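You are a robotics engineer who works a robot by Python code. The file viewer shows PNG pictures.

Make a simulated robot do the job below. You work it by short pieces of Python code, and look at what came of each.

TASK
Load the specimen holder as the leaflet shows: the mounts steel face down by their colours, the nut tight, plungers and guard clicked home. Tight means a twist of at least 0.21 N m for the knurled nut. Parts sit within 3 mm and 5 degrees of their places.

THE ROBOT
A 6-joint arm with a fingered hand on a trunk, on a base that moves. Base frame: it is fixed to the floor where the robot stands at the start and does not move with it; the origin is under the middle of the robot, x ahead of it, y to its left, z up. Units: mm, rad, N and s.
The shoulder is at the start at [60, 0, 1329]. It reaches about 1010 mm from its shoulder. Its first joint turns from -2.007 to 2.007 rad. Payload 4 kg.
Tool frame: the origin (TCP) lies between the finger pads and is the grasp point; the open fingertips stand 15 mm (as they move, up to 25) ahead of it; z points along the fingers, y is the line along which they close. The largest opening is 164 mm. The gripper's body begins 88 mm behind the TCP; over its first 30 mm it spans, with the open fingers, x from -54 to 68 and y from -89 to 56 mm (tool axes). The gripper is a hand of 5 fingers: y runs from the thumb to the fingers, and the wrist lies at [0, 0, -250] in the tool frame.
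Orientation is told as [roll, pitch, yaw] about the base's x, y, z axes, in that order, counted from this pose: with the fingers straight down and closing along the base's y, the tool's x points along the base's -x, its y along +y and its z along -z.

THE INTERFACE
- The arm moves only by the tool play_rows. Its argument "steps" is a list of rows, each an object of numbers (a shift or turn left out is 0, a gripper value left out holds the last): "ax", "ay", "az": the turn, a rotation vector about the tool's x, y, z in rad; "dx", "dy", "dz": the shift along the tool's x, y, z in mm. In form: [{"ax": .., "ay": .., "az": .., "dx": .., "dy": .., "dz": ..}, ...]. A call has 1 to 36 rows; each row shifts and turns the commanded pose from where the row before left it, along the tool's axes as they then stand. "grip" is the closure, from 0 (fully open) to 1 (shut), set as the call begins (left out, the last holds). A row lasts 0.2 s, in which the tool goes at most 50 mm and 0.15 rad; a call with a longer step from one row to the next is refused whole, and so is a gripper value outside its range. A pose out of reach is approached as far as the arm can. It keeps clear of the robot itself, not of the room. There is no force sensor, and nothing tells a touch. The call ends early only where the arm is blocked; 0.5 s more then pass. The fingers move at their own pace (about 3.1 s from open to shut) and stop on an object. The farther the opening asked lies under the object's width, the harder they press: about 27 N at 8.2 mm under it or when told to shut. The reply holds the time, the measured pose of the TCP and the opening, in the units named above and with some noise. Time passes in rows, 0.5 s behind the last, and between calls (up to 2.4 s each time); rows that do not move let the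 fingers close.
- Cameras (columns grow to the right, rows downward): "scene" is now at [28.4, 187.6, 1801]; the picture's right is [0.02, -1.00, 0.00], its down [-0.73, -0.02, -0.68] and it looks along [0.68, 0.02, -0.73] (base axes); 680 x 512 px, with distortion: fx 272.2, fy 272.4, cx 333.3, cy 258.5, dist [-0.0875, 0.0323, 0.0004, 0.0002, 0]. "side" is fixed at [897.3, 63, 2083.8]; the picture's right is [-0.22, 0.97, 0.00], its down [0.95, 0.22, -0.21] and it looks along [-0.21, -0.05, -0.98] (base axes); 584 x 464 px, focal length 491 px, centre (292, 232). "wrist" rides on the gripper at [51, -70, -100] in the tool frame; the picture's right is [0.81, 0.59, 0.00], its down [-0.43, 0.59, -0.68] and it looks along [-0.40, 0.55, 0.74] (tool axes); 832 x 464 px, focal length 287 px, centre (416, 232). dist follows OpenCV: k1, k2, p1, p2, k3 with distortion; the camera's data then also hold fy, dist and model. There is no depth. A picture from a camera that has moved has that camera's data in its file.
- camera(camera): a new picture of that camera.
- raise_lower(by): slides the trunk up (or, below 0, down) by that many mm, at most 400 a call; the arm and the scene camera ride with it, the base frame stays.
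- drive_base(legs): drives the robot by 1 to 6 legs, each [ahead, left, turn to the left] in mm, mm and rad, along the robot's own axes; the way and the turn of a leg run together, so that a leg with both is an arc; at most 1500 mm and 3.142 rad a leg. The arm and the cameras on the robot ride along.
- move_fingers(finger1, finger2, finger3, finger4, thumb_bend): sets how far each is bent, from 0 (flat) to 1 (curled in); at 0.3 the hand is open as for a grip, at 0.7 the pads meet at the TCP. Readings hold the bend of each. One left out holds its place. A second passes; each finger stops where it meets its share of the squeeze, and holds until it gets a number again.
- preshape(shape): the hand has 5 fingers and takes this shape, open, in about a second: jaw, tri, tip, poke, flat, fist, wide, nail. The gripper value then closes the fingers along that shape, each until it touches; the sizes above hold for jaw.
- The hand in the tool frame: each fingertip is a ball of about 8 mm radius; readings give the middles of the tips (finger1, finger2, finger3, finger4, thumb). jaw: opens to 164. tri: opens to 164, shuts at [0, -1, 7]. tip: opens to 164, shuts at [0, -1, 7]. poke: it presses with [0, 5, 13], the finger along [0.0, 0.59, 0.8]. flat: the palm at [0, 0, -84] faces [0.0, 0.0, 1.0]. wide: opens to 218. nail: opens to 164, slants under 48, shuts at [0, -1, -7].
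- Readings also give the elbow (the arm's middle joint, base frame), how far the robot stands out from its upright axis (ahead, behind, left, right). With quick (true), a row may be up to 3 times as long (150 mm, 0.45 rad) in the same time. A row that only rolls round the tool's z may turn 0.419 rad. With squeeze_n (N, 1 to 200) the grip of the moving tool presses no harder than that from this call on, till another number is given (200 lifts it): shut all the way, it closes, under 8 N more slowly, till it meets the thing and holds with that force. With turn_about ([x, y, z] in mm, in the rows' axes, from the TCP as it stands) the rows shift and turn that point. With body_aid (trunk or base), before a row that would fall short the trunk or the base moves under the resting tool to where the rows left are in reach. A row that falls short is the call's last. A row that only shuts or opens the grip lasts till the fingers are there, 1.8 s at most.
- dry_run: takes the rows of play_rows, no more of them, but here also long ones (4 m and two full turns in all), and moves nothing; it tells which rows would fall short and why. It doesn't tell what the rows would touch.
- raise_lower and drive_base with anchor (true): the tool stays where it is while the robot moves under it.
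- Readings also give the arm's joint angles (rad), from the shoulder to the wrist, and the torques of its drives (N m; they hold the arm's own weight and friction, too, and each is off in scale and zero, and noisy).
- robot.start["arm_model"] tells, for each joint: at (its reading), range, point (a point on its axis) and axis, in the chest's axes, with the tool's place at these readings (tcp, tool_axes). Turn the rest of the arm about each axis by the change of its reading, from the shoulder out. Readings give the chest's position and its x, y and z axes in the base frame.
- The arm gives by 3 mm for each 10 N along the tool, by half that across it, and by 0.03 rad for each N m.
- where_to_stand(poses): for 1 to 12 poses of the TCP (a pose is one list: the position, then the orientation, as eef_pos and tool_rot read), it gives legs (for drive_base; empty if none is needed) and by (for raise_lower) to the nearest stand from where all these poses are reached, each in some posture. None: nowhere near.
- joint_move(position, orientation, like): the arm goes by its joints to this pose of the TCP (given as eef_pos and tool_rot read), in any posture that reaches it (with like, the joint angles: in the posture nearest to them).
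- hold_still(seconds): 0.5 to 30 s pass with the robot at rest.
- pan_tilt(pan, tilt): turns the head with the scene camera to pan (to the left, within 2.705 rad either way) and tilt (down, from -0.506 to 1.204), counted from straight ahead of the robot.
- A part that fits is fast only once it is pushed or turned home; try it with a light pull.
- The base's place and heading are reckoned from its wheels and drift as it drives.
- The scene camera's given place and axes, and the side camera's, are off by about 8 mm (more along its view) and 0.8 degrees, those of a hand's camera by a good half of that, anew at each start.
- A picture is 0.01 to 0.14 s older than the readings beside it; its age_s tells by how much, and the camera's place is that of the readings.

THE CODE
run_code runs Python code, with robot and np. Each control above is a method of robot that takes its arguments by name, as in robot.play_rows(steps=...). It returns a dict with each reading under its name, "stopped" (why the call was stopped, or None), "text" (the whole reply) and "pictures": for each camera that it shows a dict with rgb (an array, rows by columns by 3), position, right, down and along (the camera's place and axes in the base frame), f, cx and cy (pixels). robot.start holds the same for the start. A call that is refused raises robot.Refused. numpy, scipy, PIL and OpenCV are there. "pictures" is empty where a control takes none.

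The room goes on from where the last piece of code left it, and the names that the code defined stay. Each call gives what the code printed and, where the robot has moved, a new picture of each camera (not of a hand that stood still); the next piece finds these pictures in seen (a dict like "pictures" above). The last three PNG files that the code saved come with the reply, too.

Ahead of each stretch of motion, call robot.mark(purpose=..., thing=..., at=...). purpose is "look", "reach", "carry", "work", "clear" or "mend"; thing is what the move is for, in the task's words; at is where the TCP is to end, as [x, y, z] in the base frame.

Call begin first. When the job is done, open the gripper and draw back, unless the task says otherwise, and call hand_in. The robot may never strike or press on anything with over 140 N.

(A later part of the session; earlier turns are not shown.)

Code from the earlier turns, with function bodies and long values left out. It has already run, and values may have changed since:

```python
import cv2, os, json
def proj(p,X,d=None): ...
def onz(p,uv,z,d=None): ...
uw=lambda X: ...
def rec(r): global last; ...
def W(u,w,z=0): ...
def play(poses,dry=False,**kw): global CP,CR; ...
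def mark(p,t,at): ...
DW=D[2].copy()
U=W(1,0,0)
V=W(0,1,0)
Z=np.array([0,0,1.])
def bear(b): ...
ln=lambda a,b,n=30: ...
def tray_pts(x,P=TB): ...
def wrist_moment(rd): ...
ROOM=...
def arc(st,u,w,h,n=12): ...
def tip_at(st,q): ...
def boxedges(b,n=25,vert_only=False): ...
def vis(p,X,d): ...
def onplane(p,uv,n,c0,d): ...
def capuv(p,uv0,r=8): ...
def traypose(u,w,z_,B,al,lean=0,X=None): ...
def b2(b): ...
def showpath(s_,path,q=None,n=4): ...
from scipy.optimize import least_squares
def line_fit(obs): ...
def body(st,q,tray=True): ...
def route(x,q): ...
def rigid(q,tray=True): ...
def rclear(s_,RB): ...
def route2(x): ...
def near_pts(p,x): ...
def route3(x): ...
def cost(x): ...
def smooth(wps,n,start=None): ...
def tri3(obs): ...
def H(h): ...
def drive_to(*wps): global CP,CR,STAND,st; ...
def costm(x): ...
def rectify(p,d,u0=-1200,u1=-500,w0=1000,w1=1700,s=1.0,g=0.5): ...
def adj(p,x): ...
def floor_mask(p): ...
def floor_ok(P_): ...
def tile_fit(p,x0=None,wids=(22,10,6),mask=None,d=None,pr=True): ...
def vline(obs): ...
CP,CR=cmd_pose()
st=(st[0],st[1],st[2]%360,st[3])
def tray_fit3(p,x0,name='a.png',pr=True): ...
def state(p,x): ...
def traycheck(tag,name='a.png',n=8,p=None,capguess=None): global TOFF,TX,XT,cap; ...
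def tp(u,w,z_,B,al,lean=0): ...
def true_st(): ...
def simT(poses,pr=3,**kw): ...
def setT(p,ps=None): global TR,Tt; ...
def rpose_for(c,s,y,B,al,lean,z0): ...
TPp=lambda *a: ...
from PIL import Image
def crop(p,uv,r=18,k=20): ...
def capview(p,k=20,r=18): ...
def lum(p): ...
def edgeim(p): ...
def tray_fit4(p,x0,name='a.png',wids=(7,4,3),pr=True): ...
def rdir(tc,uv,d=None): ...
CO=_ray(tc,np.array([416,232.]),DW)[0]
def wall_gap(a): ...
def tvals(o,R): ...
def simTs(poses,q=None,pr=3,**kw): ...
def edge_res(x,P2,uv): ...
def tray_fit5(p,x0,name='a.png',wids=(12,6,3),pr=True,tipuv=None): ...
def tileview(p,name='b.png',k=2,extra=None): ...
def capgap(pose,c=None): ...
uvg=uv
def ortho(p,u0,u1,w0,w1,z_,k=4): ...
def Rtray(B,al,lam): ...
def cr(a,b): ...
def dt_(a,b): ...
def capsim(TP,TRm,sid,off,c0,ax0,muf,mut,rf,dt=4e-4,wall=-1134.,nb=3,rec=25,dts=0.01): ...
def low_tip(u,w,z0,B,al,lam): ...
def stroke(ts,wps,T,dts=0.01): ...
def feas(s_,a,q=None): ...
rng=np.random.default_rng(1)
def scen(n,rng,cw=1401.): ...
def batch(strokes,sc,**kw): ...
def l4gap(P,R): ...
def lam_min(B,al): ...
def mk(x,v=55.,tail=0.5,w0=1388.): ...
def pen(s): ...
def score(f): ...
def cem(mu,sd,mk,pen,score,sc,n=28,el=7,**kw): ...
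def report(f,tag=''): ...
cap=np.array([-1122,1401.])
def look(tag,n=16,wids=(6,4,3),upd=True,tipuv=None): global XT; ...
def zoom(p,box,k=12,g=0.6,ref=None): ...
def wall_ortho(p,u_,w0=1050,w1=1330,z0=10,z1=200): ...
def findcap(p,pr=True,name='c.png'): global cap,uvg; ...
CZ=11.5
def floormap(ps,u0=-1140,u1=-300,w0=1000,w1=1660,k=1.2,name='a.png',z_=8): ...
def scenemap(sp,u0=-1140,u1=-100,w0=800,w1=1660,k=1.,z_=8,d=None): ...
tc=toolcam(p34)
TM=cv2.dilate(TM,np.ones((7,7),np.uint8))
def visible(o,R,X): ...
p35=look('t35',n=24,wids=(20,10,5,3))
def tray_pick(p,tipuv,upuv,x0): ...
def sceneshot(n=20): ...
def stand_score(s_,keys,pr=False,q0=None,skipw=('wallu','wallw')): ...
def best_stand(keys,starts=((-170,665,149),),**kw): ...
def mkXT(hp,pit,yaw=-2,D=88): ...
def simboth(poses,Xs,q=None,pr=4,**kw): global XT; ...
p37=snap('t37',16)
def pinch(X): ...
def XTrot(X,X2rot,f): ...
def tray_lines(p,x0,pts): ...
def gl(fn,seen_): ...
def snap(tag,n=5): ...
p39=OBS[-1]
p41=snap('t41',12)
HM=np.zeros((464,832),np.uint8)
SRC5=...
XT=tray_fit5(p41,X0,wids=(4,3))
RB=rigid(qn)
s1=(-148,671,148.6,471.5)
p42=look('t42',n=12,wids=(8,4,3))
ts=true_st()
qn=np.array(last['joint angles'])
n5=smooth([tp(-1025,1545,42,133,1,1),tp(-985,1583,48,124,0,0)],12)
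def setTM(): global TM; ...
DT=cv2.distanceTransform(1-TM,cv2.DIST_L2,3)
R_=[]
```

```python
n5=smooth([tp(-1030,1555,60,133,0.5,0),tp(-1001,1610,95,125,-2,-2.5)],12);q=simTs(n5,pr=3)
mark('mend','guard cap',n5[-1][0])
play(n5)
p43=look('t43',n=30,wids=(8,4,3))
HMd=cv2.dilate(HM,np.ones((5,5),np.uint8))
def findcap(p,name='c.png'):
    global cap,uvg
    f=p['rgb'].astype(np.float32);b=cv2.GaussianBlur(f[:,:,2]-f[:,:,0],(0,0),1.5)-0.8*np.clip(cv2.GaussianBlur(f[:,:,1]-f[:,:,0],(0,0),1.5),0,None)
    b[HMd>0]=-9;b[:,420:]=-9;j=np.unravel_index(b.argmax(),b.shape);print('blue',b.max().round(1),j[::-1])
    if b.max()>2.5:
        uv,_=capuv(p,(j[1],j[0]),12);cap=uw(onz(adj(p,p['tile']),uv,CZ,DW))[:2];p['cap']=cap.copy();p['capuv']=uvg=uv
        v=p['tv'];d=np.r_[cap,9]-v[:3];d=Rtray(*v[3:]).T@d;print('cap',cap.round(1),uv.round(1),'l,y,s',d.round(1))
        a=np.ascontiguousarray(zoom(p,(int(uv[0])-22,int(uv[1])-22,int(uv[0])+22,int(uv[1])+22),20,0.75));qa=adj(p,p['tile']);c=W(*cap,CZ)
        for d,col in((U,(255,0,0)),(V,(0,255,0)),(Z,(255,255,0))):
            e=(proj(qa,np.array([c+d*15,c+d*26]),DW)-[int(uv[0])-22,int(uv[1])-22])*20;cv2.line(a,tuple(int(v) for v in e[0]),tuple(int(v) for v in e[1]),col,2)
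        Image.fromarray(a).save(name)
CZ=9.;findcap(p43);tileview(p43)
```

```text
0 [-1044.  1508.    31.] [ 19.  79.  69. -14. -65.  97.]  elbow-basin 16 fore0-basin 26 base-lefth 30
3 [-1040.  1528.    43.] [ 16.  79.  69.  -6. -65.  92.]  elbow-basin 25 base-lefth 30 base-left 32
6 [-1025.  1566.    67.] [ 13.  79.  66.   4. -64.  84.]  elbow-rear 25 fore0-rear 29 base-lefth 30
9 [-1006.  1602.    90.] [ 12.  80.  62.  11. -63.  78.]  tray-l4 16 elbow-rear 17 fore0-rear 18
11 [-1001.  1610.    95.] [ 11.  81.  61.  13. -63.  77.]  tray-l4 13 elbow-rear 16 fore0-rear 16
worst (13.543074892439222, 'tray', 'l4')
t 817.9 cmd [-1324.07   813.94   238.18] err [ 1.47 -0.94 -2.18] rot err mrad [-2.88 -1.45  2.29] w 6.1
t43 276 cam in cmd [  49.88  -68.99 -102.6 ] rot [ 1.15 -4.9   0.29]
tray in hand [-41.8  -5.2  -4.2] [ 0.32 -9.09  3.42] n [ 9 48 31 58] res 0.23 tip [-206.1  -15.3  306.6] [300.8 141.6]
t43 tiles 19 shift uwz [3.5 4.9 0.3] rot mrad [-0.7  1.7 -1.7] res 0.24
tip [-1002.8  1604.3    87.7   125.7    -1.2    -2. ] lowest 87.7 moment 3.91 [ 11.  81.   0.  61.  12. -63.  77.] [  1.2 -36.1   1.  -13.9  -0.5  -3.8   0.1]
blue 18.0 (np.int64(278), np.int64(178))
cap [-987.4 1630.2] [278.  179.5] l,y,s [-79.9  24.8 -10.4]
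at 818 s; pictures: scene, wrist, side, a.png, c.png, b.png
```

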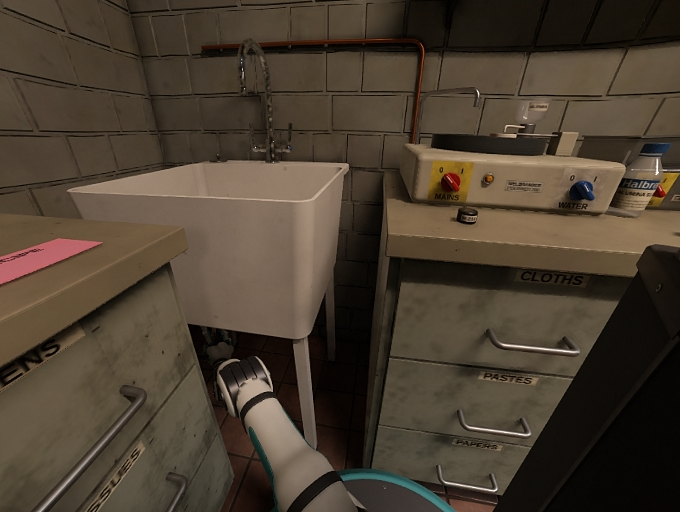

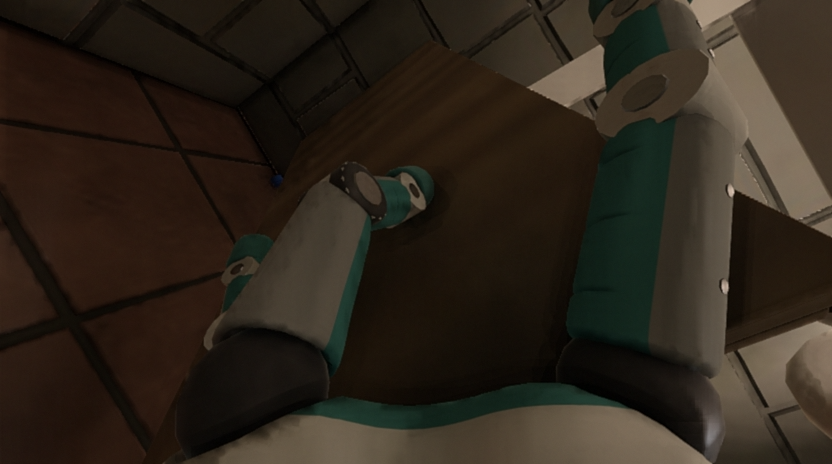

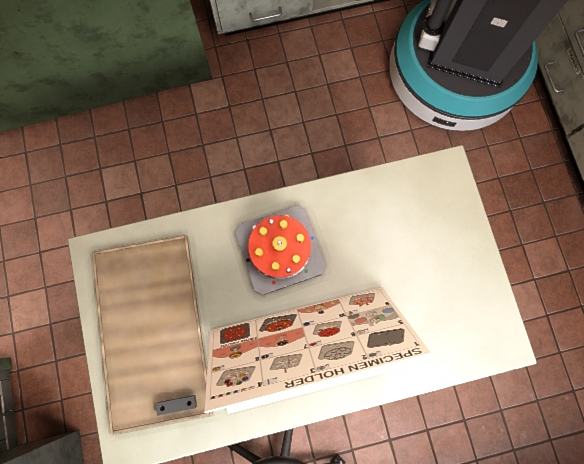

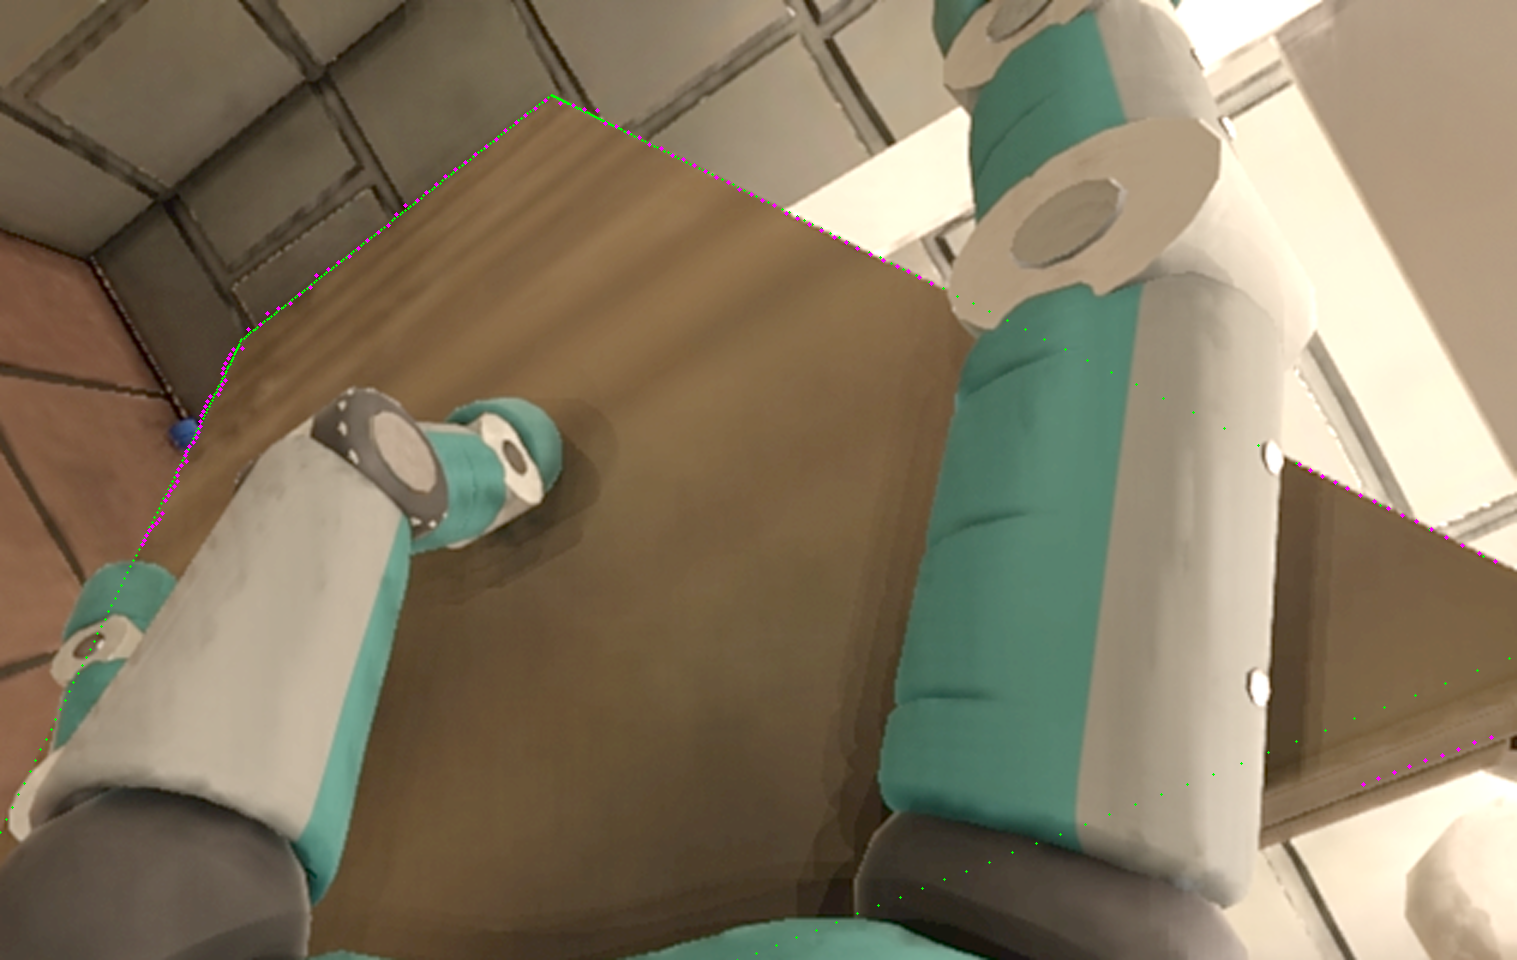

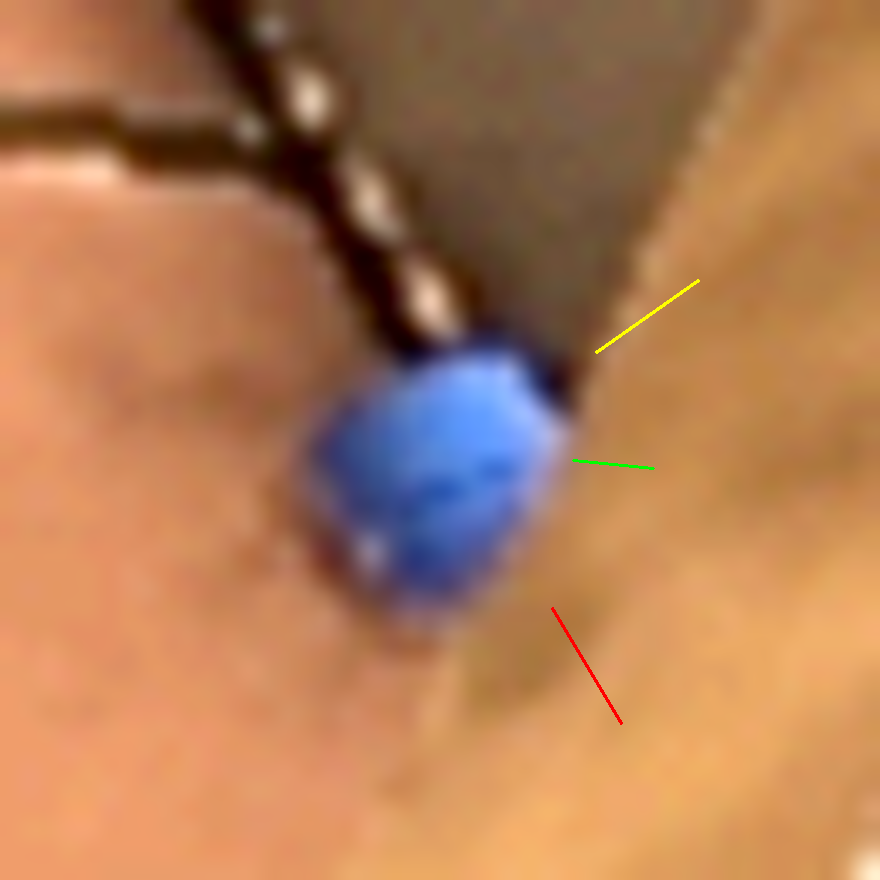

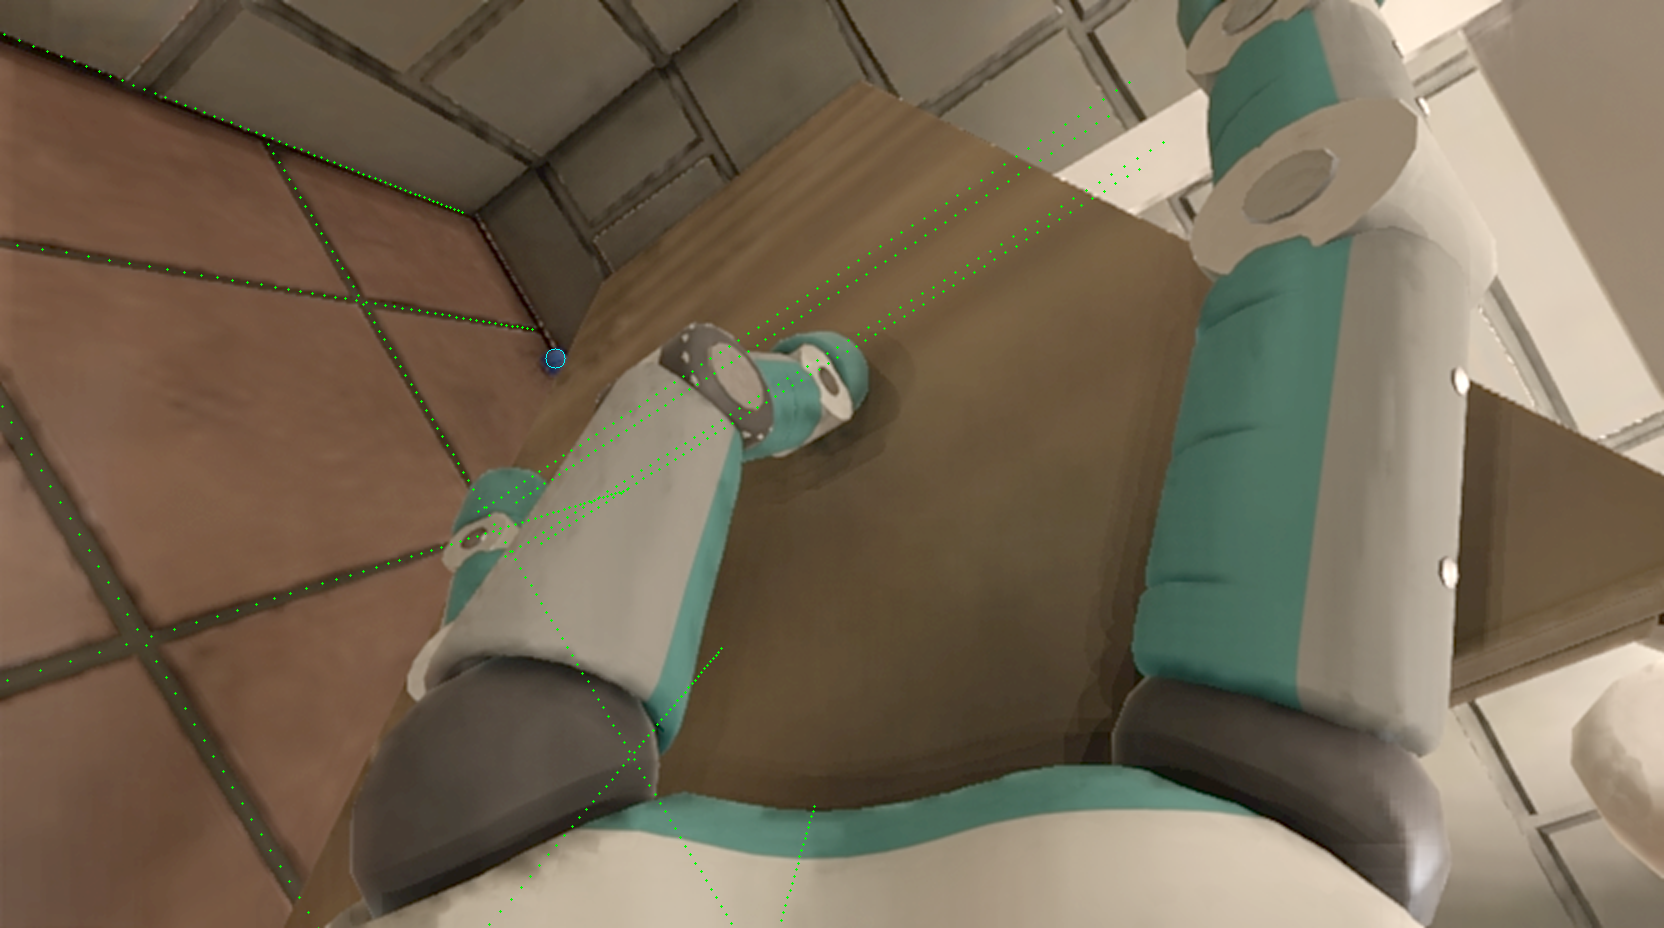

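```python
qa=adj(p43,p43['tile']);o0=np.array([278-22,179-22])
print('cap centre',uw(onz(qa,o0+np.array([440,470])/20,8.95,DW)).round(1))
for e in ((195,20),(300,200),(385,350)): print('foot',uw(onz(qa,o0+np.array(e)/20,0,DW)).round(1))
print('rear foot',[uw(onz(qa,np.array(e,float),0,DW)).round(0) for e in ((150,77),(200,95))])
# render of the cap model on the picture
def capdraw(p,c,ax,name='c.png',k=20,r_=22):
    qa=adj(p,p['tile']);C=W(*c,8.95);a_=bear(ax);e1=np.cross(a_,Z);uv=proj(qa,C[None],DW)[0].astype(int);im=np.ascontiguousarray(zoom(p,(uv[0]-r_,uv[1]-r_,uv[0]+r_,uv[1]+r_),k,0.75))
    t=np.linspace(0,2*np.pi,50)[:,None]
    for s_,rr in ((-7.45,8.95),(4.9,8.95),(7.45,6.2)):
        e=(proj(qa,C+a_*s_+rr*(e1*np.cos(t)+Z*np.sin(t)),DW)-(uv-r_))*k;cv2.polylines(im,[e.astype(np.int32)],True,(0,255,0),1)
    if name: Image.fromarray(im).save(name)
    return im
Image.fromarray(np.hstack([capdraw(p43,(-985,1627),0,None,16),capdraw(p43,(-985,1627),-15,None,16)])).save('c.png')
setT(p43,[p41,p42,p43]);ts=true_st();qn=np.array(last['joint angles'])
for B in (121,122,123,124): print(B,stand_score(ts,[(-998,1628,30,B,-1.5,1),(-998,1628,15,B,-1,1),(-998,1585,33,B,-1,1)],True))
```

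```text
cap centre [-985.5 1628.8    8.9]
foot [-1036.4  1647.1     0. ]
foot [-1018.7  1647.      0. ]
foot [-1003.9  1646.5     0. ]
rear foot [array([-1130.,  1509.,     0.]), array([-1132.,  1578.,     0.])]
[-998. 1628.   30.  121.   -2.    1.] [ 10.  96.  40.  21. -59.  73.] e0 fore0-rear 6 tray-l4 12 base-lefth 16
[-998 1628   15  121   -1    1] [ 10.  99.  36.  22. -57.  72.] e0 fore0-rear 7 tray-l4 13 base-lefth 16
[-998 1585   33  121   -1    1] [  7.  89.  53.  23. -65.  74.] e0 fore0-rear -14 elbow-rear 1 fore-rear 8
121 (-14, 'fore0', 'rear')
[-998. 1628.   30.  122.   -2.    1.] [ 11.  96.  41.  19. -59.  75.] e0 tray-l4 10 fore0-rear 12 base-lefth 16
[-998 1628   15  122   -1    1] [ 11.  98.  38.  19. -58.  74.] e0 tray-l4 10 fore0-rear 13 base-lefth 16
[-998 1585   33  122   -1    1] [  8.  89.  55.  21. -66.  75.] e0 fore0-rear -8 elbow-rear 4 fore-rear 13
122 (-8, 'fore0', 'rear')
[-998. 1628.   30.  123.   -2.    1.] [ 11.  95.  43.  17. -60.  76.] e0 tray-l4 7 base-lefth 16 fore0-rear 18
[-998 1628   15  123   -1    1] [ 11.  97.  39.  17. -58.  76.] e0 tray-l4 7 base-lefth 16 fore0-rear 19
[-998 1585   33  123   -1    1] [  8.  88.  56.  19. -66.  76.] e0 fore0-rear -1 elbow-rear 7 base-lefth 16
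123 (-2, 'fore0', 'rear')
[-998. 1628.   30.  124.   -2.    1.] [ 12.  95.  44.  15. -60.  78.] e0 tray-l4 3 base-lefth 16 base-left 20
[-998 1628   15  124   -1    1] [ 12.  97.  41.  15. -59.  78.] e0 tray-l4 3 base-lefth 16 base-left 20
[-998 1585   33  124   -1    1] [  9.  88.  57.  17. -66.  78.] e0 fore0-rear 4 elbow-rear 11 base-lefth 16
124 (4, 'tray', 'l4')
at 818 s; pictures: c.png
```

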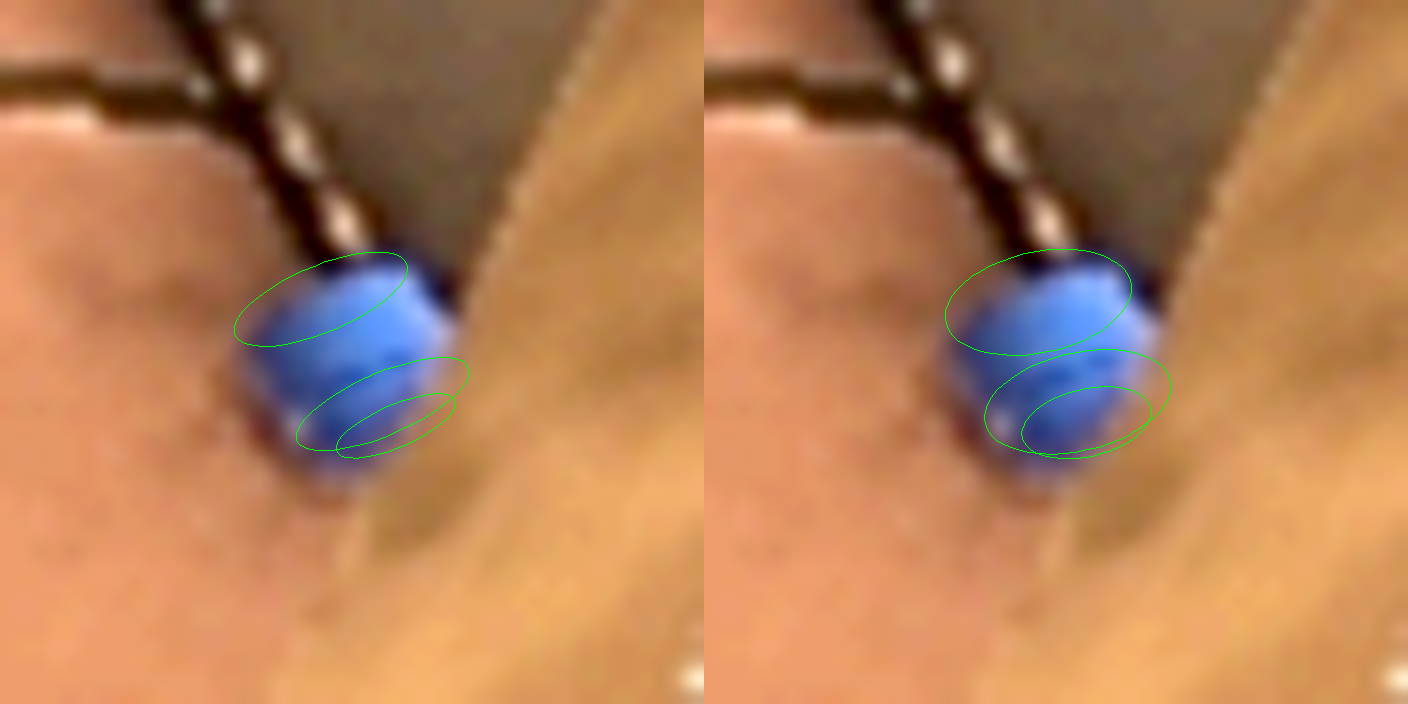

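```python
ed=[[x_,y_,z_] for y_ in(5.5,7.5) for x_ in(-109,109) for z_ in np.arange(-78,328.1,14)]+[[x_,y_,z_] for y_ in(5.5,7.5) for z_ in(-78.5,327.5) for x_ in np.arange(-109,110,15.5)]
ed+=[[x_,5.5,z_] for x_ in np.arange(-80,81,32) for z_ in np.arange(-50,320,40)]+[[x_,18.5,333-s_] for s_ in(61.5,76.5,140.5,155.5) for x_ in np.arange(-73,74,18.2)]
TG=np.array(ed,float);ROOM['wallw'][0][1]=1637.5;cap=np.array([-983.5,1628.])
n6=smooth([tp(-1000.5,1619,52,123.2,-1.7,0),tp(-998.5,1627,31,122,-1.8,1)],8);q=simTs(n6,pr=2)
mark('mend','guard cap',n6[-1][0])
play(n6)
p44=look('t44',n=30,wids=(6,4,3));findcap(p44);cap=np.array([-983.5,1628.])
```

```text
0 [-1003.  1605.    86.] [ 11.  82.  60.  13. -63.  77.]  tray-l4 12 fore0-rear 17 elbow-rear 18
2 [-1002.  1611.    71.] [ 11.  85.  56.  15. -63.  76.]  tray-l4 13 fore0-rear 15 elbow-rear 17
4 [-1000.  1620.    50.] [ 11.  91.  48.  17. -61.  75.]  tray-l4 11 tray-wallw 12 fore0-rear 12
6 [-999. 1626.   33.] [ 10.  95.  42.  19. -60.  75.]  tray-wallw 6 tray-l4 9 fore0-rear 11
7 [-999. 1627.   31.] [ 10.  96.  41.  19. -60.  75.]  tray-wallw 5 tray-l4 9 fore0-rear 11
worst (5.355421816805119, 'tray', 'wallw')
t 820.7 cmd [-1335.67   823.98   177.76] err [ 0.07 -0.78 -0.26] rot err mrad [ 0.41 -2.41 -0.42] w 6.1
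t44 277 cam in cmd [  51.14  -69.7  -100.22] rot [ 3.6  -3.77 -3.24]
tray in hand [-42.8  -7.3  -4.6] [ 0.01 -9.44  2.94] n [13 45 31 60] res 0.28 tip [-209.   -14.6  305.2] [299.7 143.5]
t44 tiles 18 shift uwz [5.7 3.  0.2] rot mrad [-1.1  2.  -1.9] res 0.36
tip [-997.6 1626.5   30.   121.8   -1.5    0.5] lowest 29.9 moment 3.9 [ 10.  96.   0.  41.  19. -60.  75.] [  1.3 -35.7   0.9 -14.7  -0.7  -3.7   0.1]
blue 5.7 (np.int64(292), np.int64(156))
cap [-990.1 1625.4] [292.1 156. ] l,y,s [-20.9   6.    5.5]
at 821 s; pictures: scene, wrist, side, a.png, c.png
```

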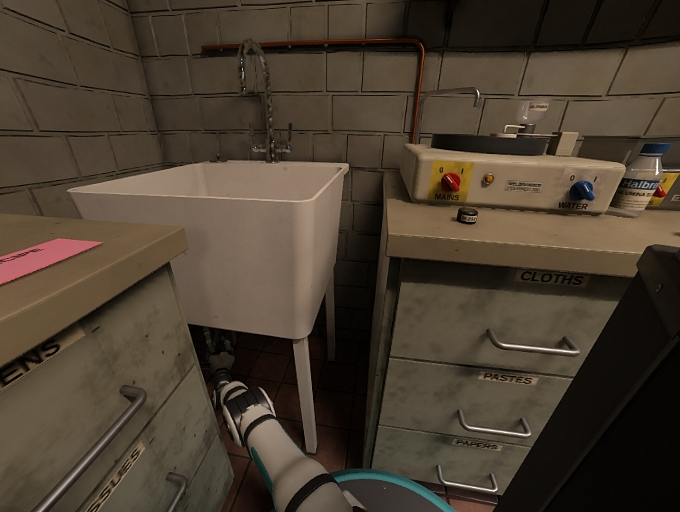

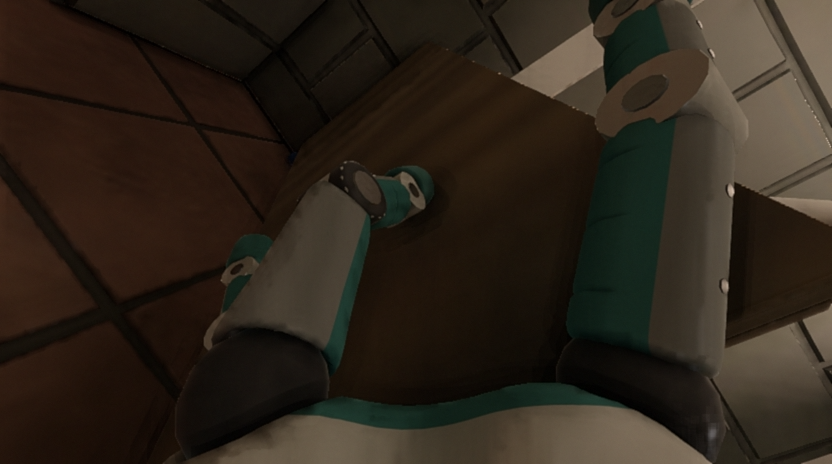

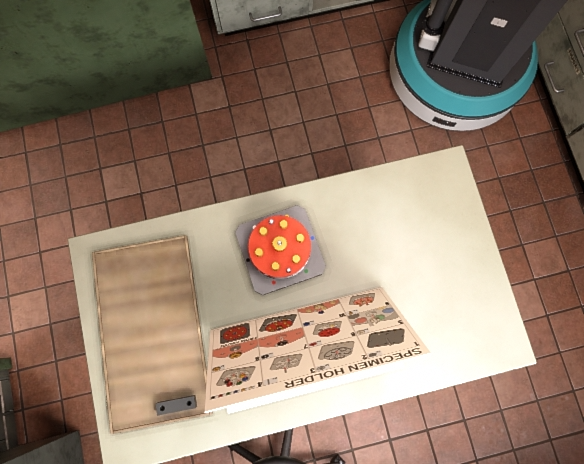

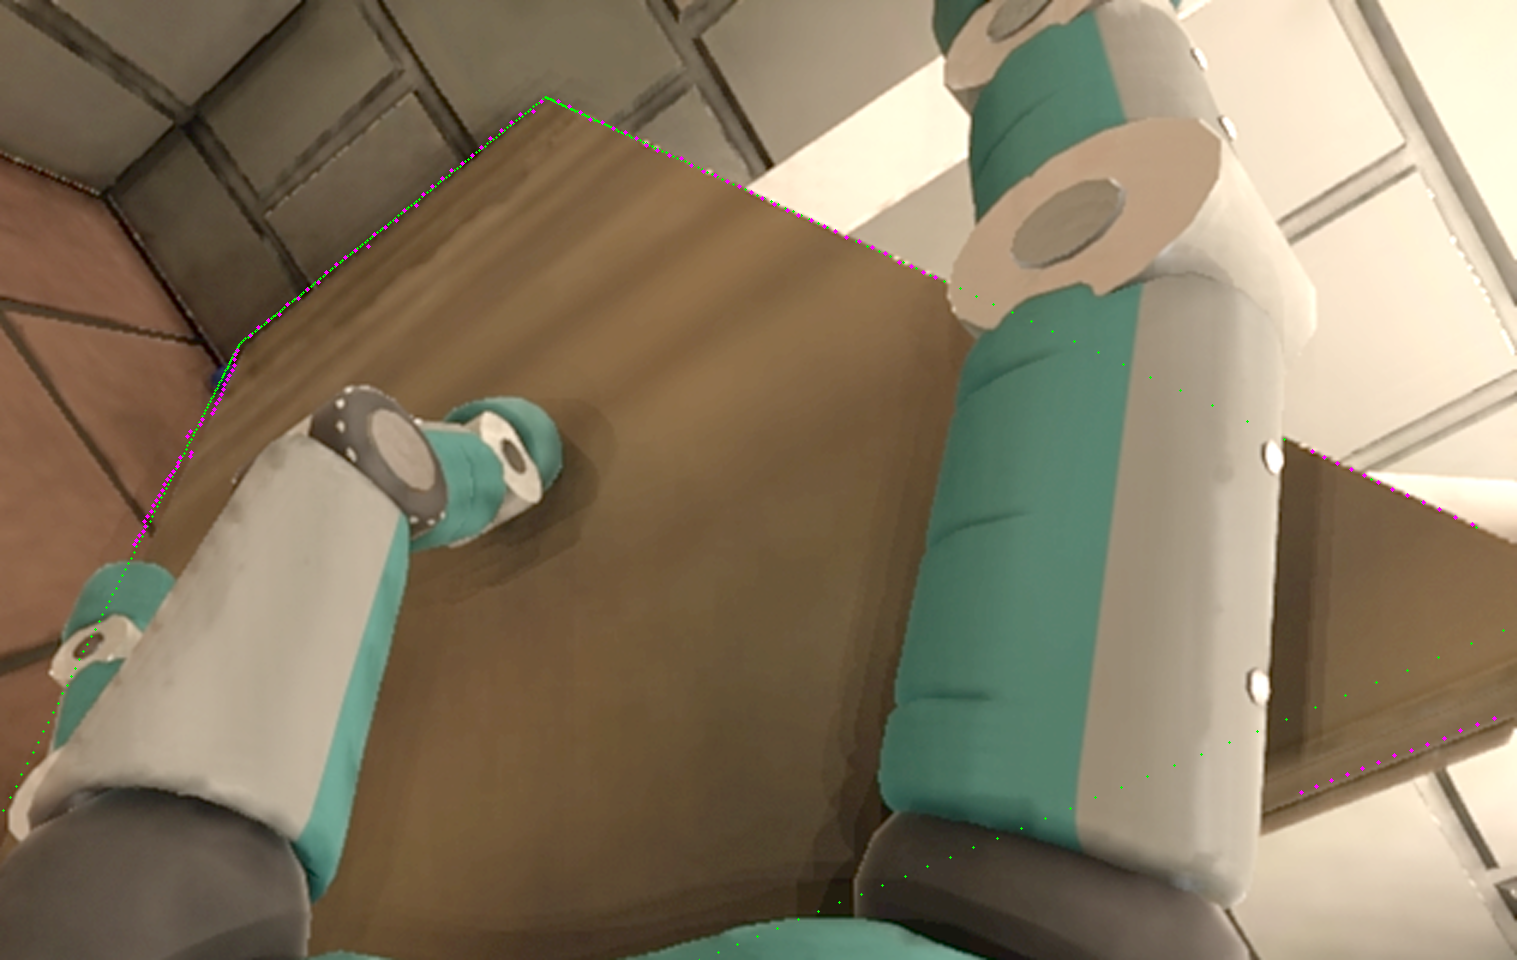

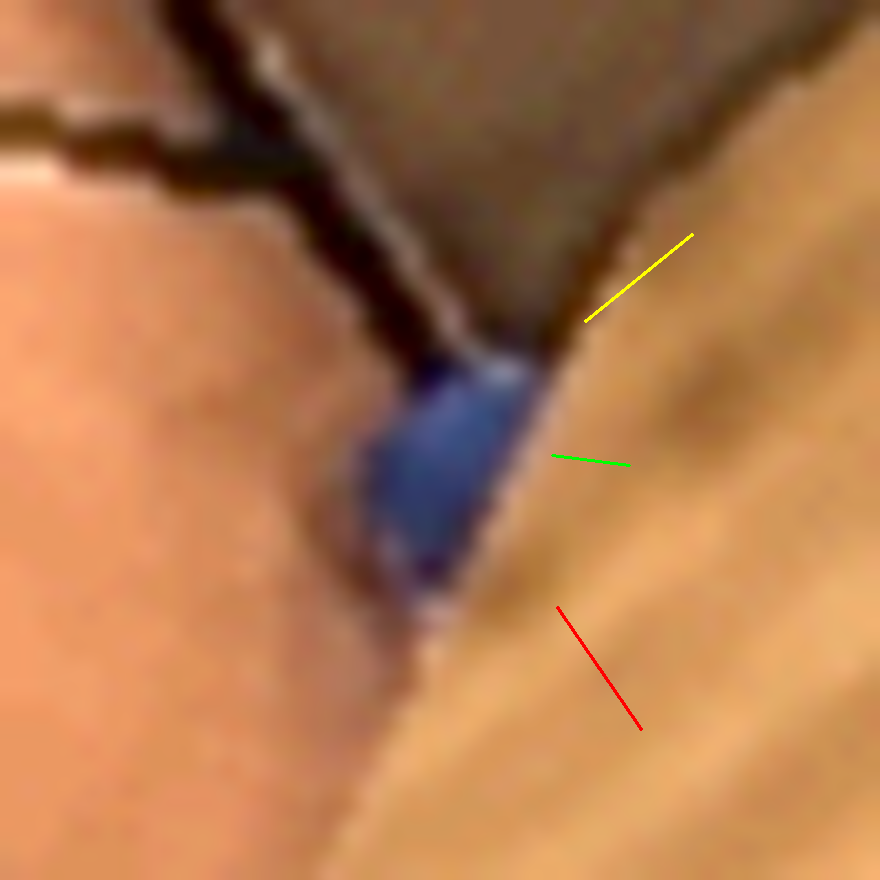

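```python
SRC5b=SRC5.replace("    if name:\n","    p['edgepts']=(ids,RAY)\n    if name:\n");exec(SRC5b);SRC5=SRC5b
PS=[p35,p37,p41,p43,p44]
for p in PS: tray_fit5(p,p['XT'],wids=(5,3),name=None,pr=False)
rear={35:[(734,223),(832,160)],37:[(736,202),(832,134)],41:[(727,331.3),(832,291.7)],43:[(727,328),(832,281)],44:[(727,322),(832,273)]}
def joint(free):
    def res(z):
        Wd,L=z[0],z[1];P_=np.array([[-Wd/2,0,-84],[Wd/2,0,-84],[Wd/2,0,L-84],[-Wd/2,0,L-84]]);out=[(z[:2]-[229,417])/free]
        for k,p in enumerate(PS):
            x=z[2+6*k:8+6*k];B=tray_pts(x,P_)-CO;N=np.array([np.cross(B[i],B[(i+1)%4]) for i in range(4)]);N/=np.linalg.norm(N,axis=1)[:,None];ids,RAY=p['edgepts'];m=ids>0
            rr=np.array([rdir(tc,np.array(a,float)) for a in rear[int(p['tag'][1:3])]]);rr/=np.linalg.norm(rr,axis=1)[:,None]
            out+=[(RAY[m]*N[ids[m]]).sum(1)*287/0.8,rr@N[0]*287/1.5,[(x[1]-p['read']['fingertips'][4][1]-5)/0.5]]
        return np.concatenate(out)
    s=least_squares(res,np.r_[229,417,np.concatenate([p['XT'] for p in PS])],x_scale=[1,1]+[1,1,1,.01,.01,.01]*len(PS),loss='soft_l1');print(s.x[:2].round(1),'cost',s.cost.round(1))
    for k,p in enumerate(PS):
        x=s.x[2+6*k:8+6*k];t=tray_pts(x,np.array([[-s.x[0]/2,0,s.x[1]-84]]));print(' ',p['tag'],x[:3].round(1),np.degrees(x[3:]).round(1),t[0].round(1),proj(tc,t,DW)[0].round(1))
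    return s.x
z1=joint(np.array([.01,.01]));z2=joint(np.array([5,.01]));z3=joint(np.array([5,8]))
```

```text
[229. 417.] cost 167.5
  t35 [-11.4  -4.6   7.1] [  6.2 -22.1  11.9] [-233.1  -72.1  270.4] [245.2 132.6]
  t37 [-8.9 -1.1  8.6] [  2.9 -22.6   6.6] [-238.   -36.3  271.9] [266.9 154. ]
  t41 [-41.9  -4.6  -5.4] [-0.2 -8.3  3.6] [-202.2  -11.8  307.7] [304.6 141.6]
  t43 [-41.7  -5.3  -5.8] [ 0.3 -9.1  3.3] [-206.1  -15.3  305. ] [300.5 142.1]
  t44 [-42.7  -7.5  -7. ] [ 0.1 -9.5  2.8] [-209.3  -14.8  302.6] [298.9 144.3]
[228.5 417. ] cost 167.2
  t35 [-11.4  -4.8   6.9] [  6.2 -22.1  11.9] [-232.8  -72.1  270.4] [245.3 132.5]
  t37 [-8.8 -1.3  8.5] [  2.9 -22.6   6.6] [-237.7  -36.4  271.9] [267.  153.8]
  t41 [-41.7  -4.7  -5.4] [-0.3 -8.3  3.6] [-201.7  -11.9  307.7] [304.8 141.4]
  t43 [-41.5  -5.4  -5.7] [ 0.3 -9.1  3.4] [-205.6  -15.4  305.1] [300.7 141.8]
  t44 [-42.5  -7.6  -7. ] [ 0.1 -9.5  2.9] [-208.8  -14.9  302.7] [299.1 144. ]
[237.5 435.6] cost 154.2
  t35 [-12.7  -2.    7.9] [  6.1 -22.   11.8] [-244.6  -72.1  287.2] [245.7 132.3]
  t37 [-10.5   1.    9.3] [  2.8 -22.4   6.5] [-249.6  -34.8  289. ] [267.5 153.4]
  t41 [-44.6  -2.2  -4.9] [-0.3 -8.3  3.6] [-211.7   -9.4  325.9] [305.2 141. ]
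  t43 [-44.4  -2.9  -5.4] [ 0.3 -9.1  3.3] [-215.8  -13.1  323.1] [301.  141.4]
  t44 [-45.2  -5.1  -6.5] [ 0.  -9.5  2.9] [-219.   -12.6  320.8] [299.5 143.5]
at 821 s; pictures: none, as the robot has not moved
```

```python
XT=tray_lines(p44,p43['XT'],[(0,727,322),(0,832,273),(2,302.5,144.2),(2,427.5,40.5),(3,302.5,144.2),(3,286.2,177.5),(1,427.5,40.5),(1,832,227)])
p44['XT']=XT.copy();v=tvals(*state(p44,p44['tile']));p44['tv']=v;print(v.round(1),tray_pts(XT)[3].round(1));Rr=Rtray(*v[3:]);print('lip corner',(v[:3]+13*Rr[:,1]).round(1))
im=capdraw(p44,(-983.5,1628),0,None,20);qa=adj(p44,p44['tile']);uv0=proj(qa,W(-983.5,1628,8.95)[None],DW)[0].astype(int)-22
for dz in (0,17.9-v[2]):
    P_=np.array([W(*(v[:3]+Rr@np.array(q_,float)+[0,0,dz])) for q_ in([0,0,60],[0,0,0],[0,13,0],[0,13,60])]);e=(proj(qa,P_,DW)-uv0)*20;cv2.polylines(im,[e.astype(np.int32)],False,(255,255,255) if dz==0 else (255,0,255),1)
Image.fromarray(im).save('c.png')
```

```text
[-40.7  -3.   -5.7] [ 0.5 -9.7  2.2] [ 0.1 -0.1 -0.2  0.5 -0.5  0.2  0.1 -0.5  0.4 -0.1  0. ]
[-993.8 1626.4   30.2  122.3   -1.2   -0.3] [-208.5  -11.4  303.2]
lip corner [-982.9 1633.4   30.3]
at 821 s; pictures: c.png
```

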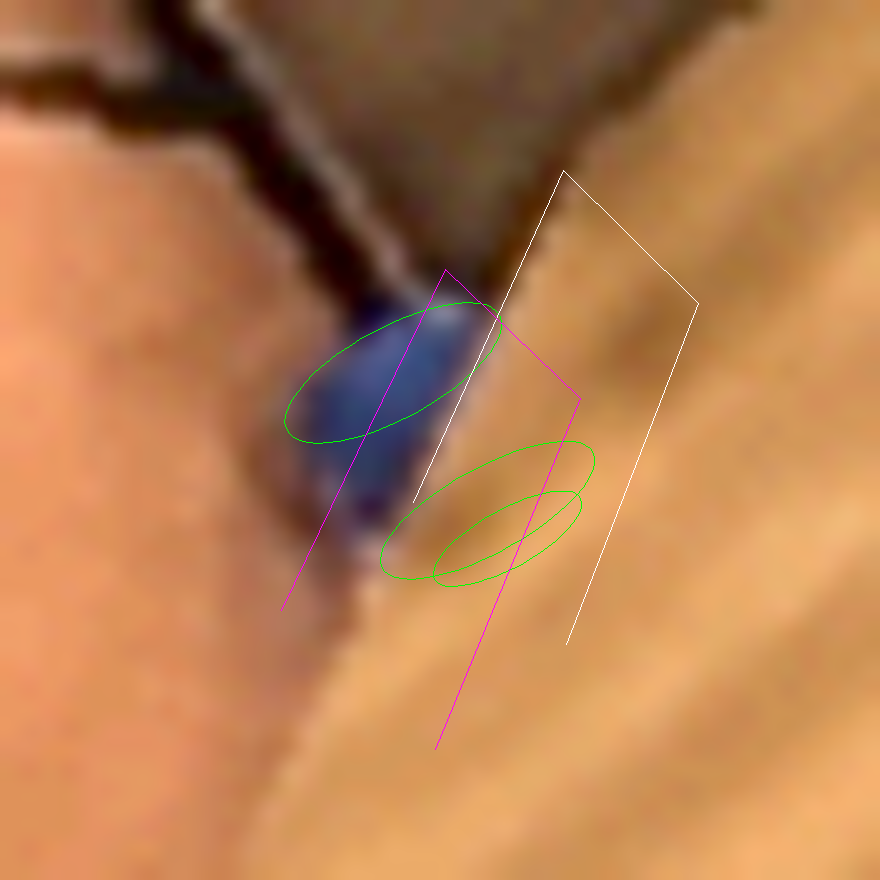

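```python
setT(p44,[p42,p43,p44]);ts=true_st()
n7=smooth([tp(-996.5,1628.5,24,122.2,-1.3,0.5),tp(-996.8,1628.8,15,122.2,-1.2,0.8)],5);q=simTs(n7,pr=4)
mark('mend','guard cap',n7[-1][0])
play(n7)
p45=snap('t45',30);p45['XT']=XT.copy();x=tile_fit(p45);print(tvals(*state(p45,x)).round(1),wrist_moment(p45['read']),np.round(last['joint torques'],1))
Image.fromarray(np.hstack([capdraw(p45,(-983.5,1628),0,None,20),zoom(p45,(405,20,449,64),20,0.75)])).save('c.png');print(proj(adj(p45,x),W(-983.5,1628,8.95)[None],DW)[0].astype(int)-22)
```

```text
0 [-995. 1627.   29.] [ 10.  96.  41.  19. -60.  75.]  tray-wallw 5 tray-l4 8 fore0-rear 12
4 [-997. 1629.   15.] [ 11. 100.  35.  19. -58.  75.]  tray-wallw 3 tray-l4 7 fore0-rear 14
worst (3.4699121582705175, 'tray', 'wallw')
t 822.2 cmd [-1337.85   827.39   162.39] err [-0.65 -1.89  0.51] rot err mrad [5.55 3.69 5.83] w 6.1
t45 278 cam in cmd [  51.5   -71.31 -102.17] rot [ 3.59  1.09 -1.53]
t45 tiles 19 shift uwz [ 3.7  4.8 -0.4] rot mrad [ 0.   1.6 -5.6] res 0.3
[-998.5 1629.4   16.8  122.2   -1.5    0.7] (array([3.54, 3.18]), np.float64(3.2)) [  2.7 -34.5   1.1 -14.4  -0.7  -3.    0.1]
[280 134]
at 822 s; pictures: scene, wrist, side, c.png
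```

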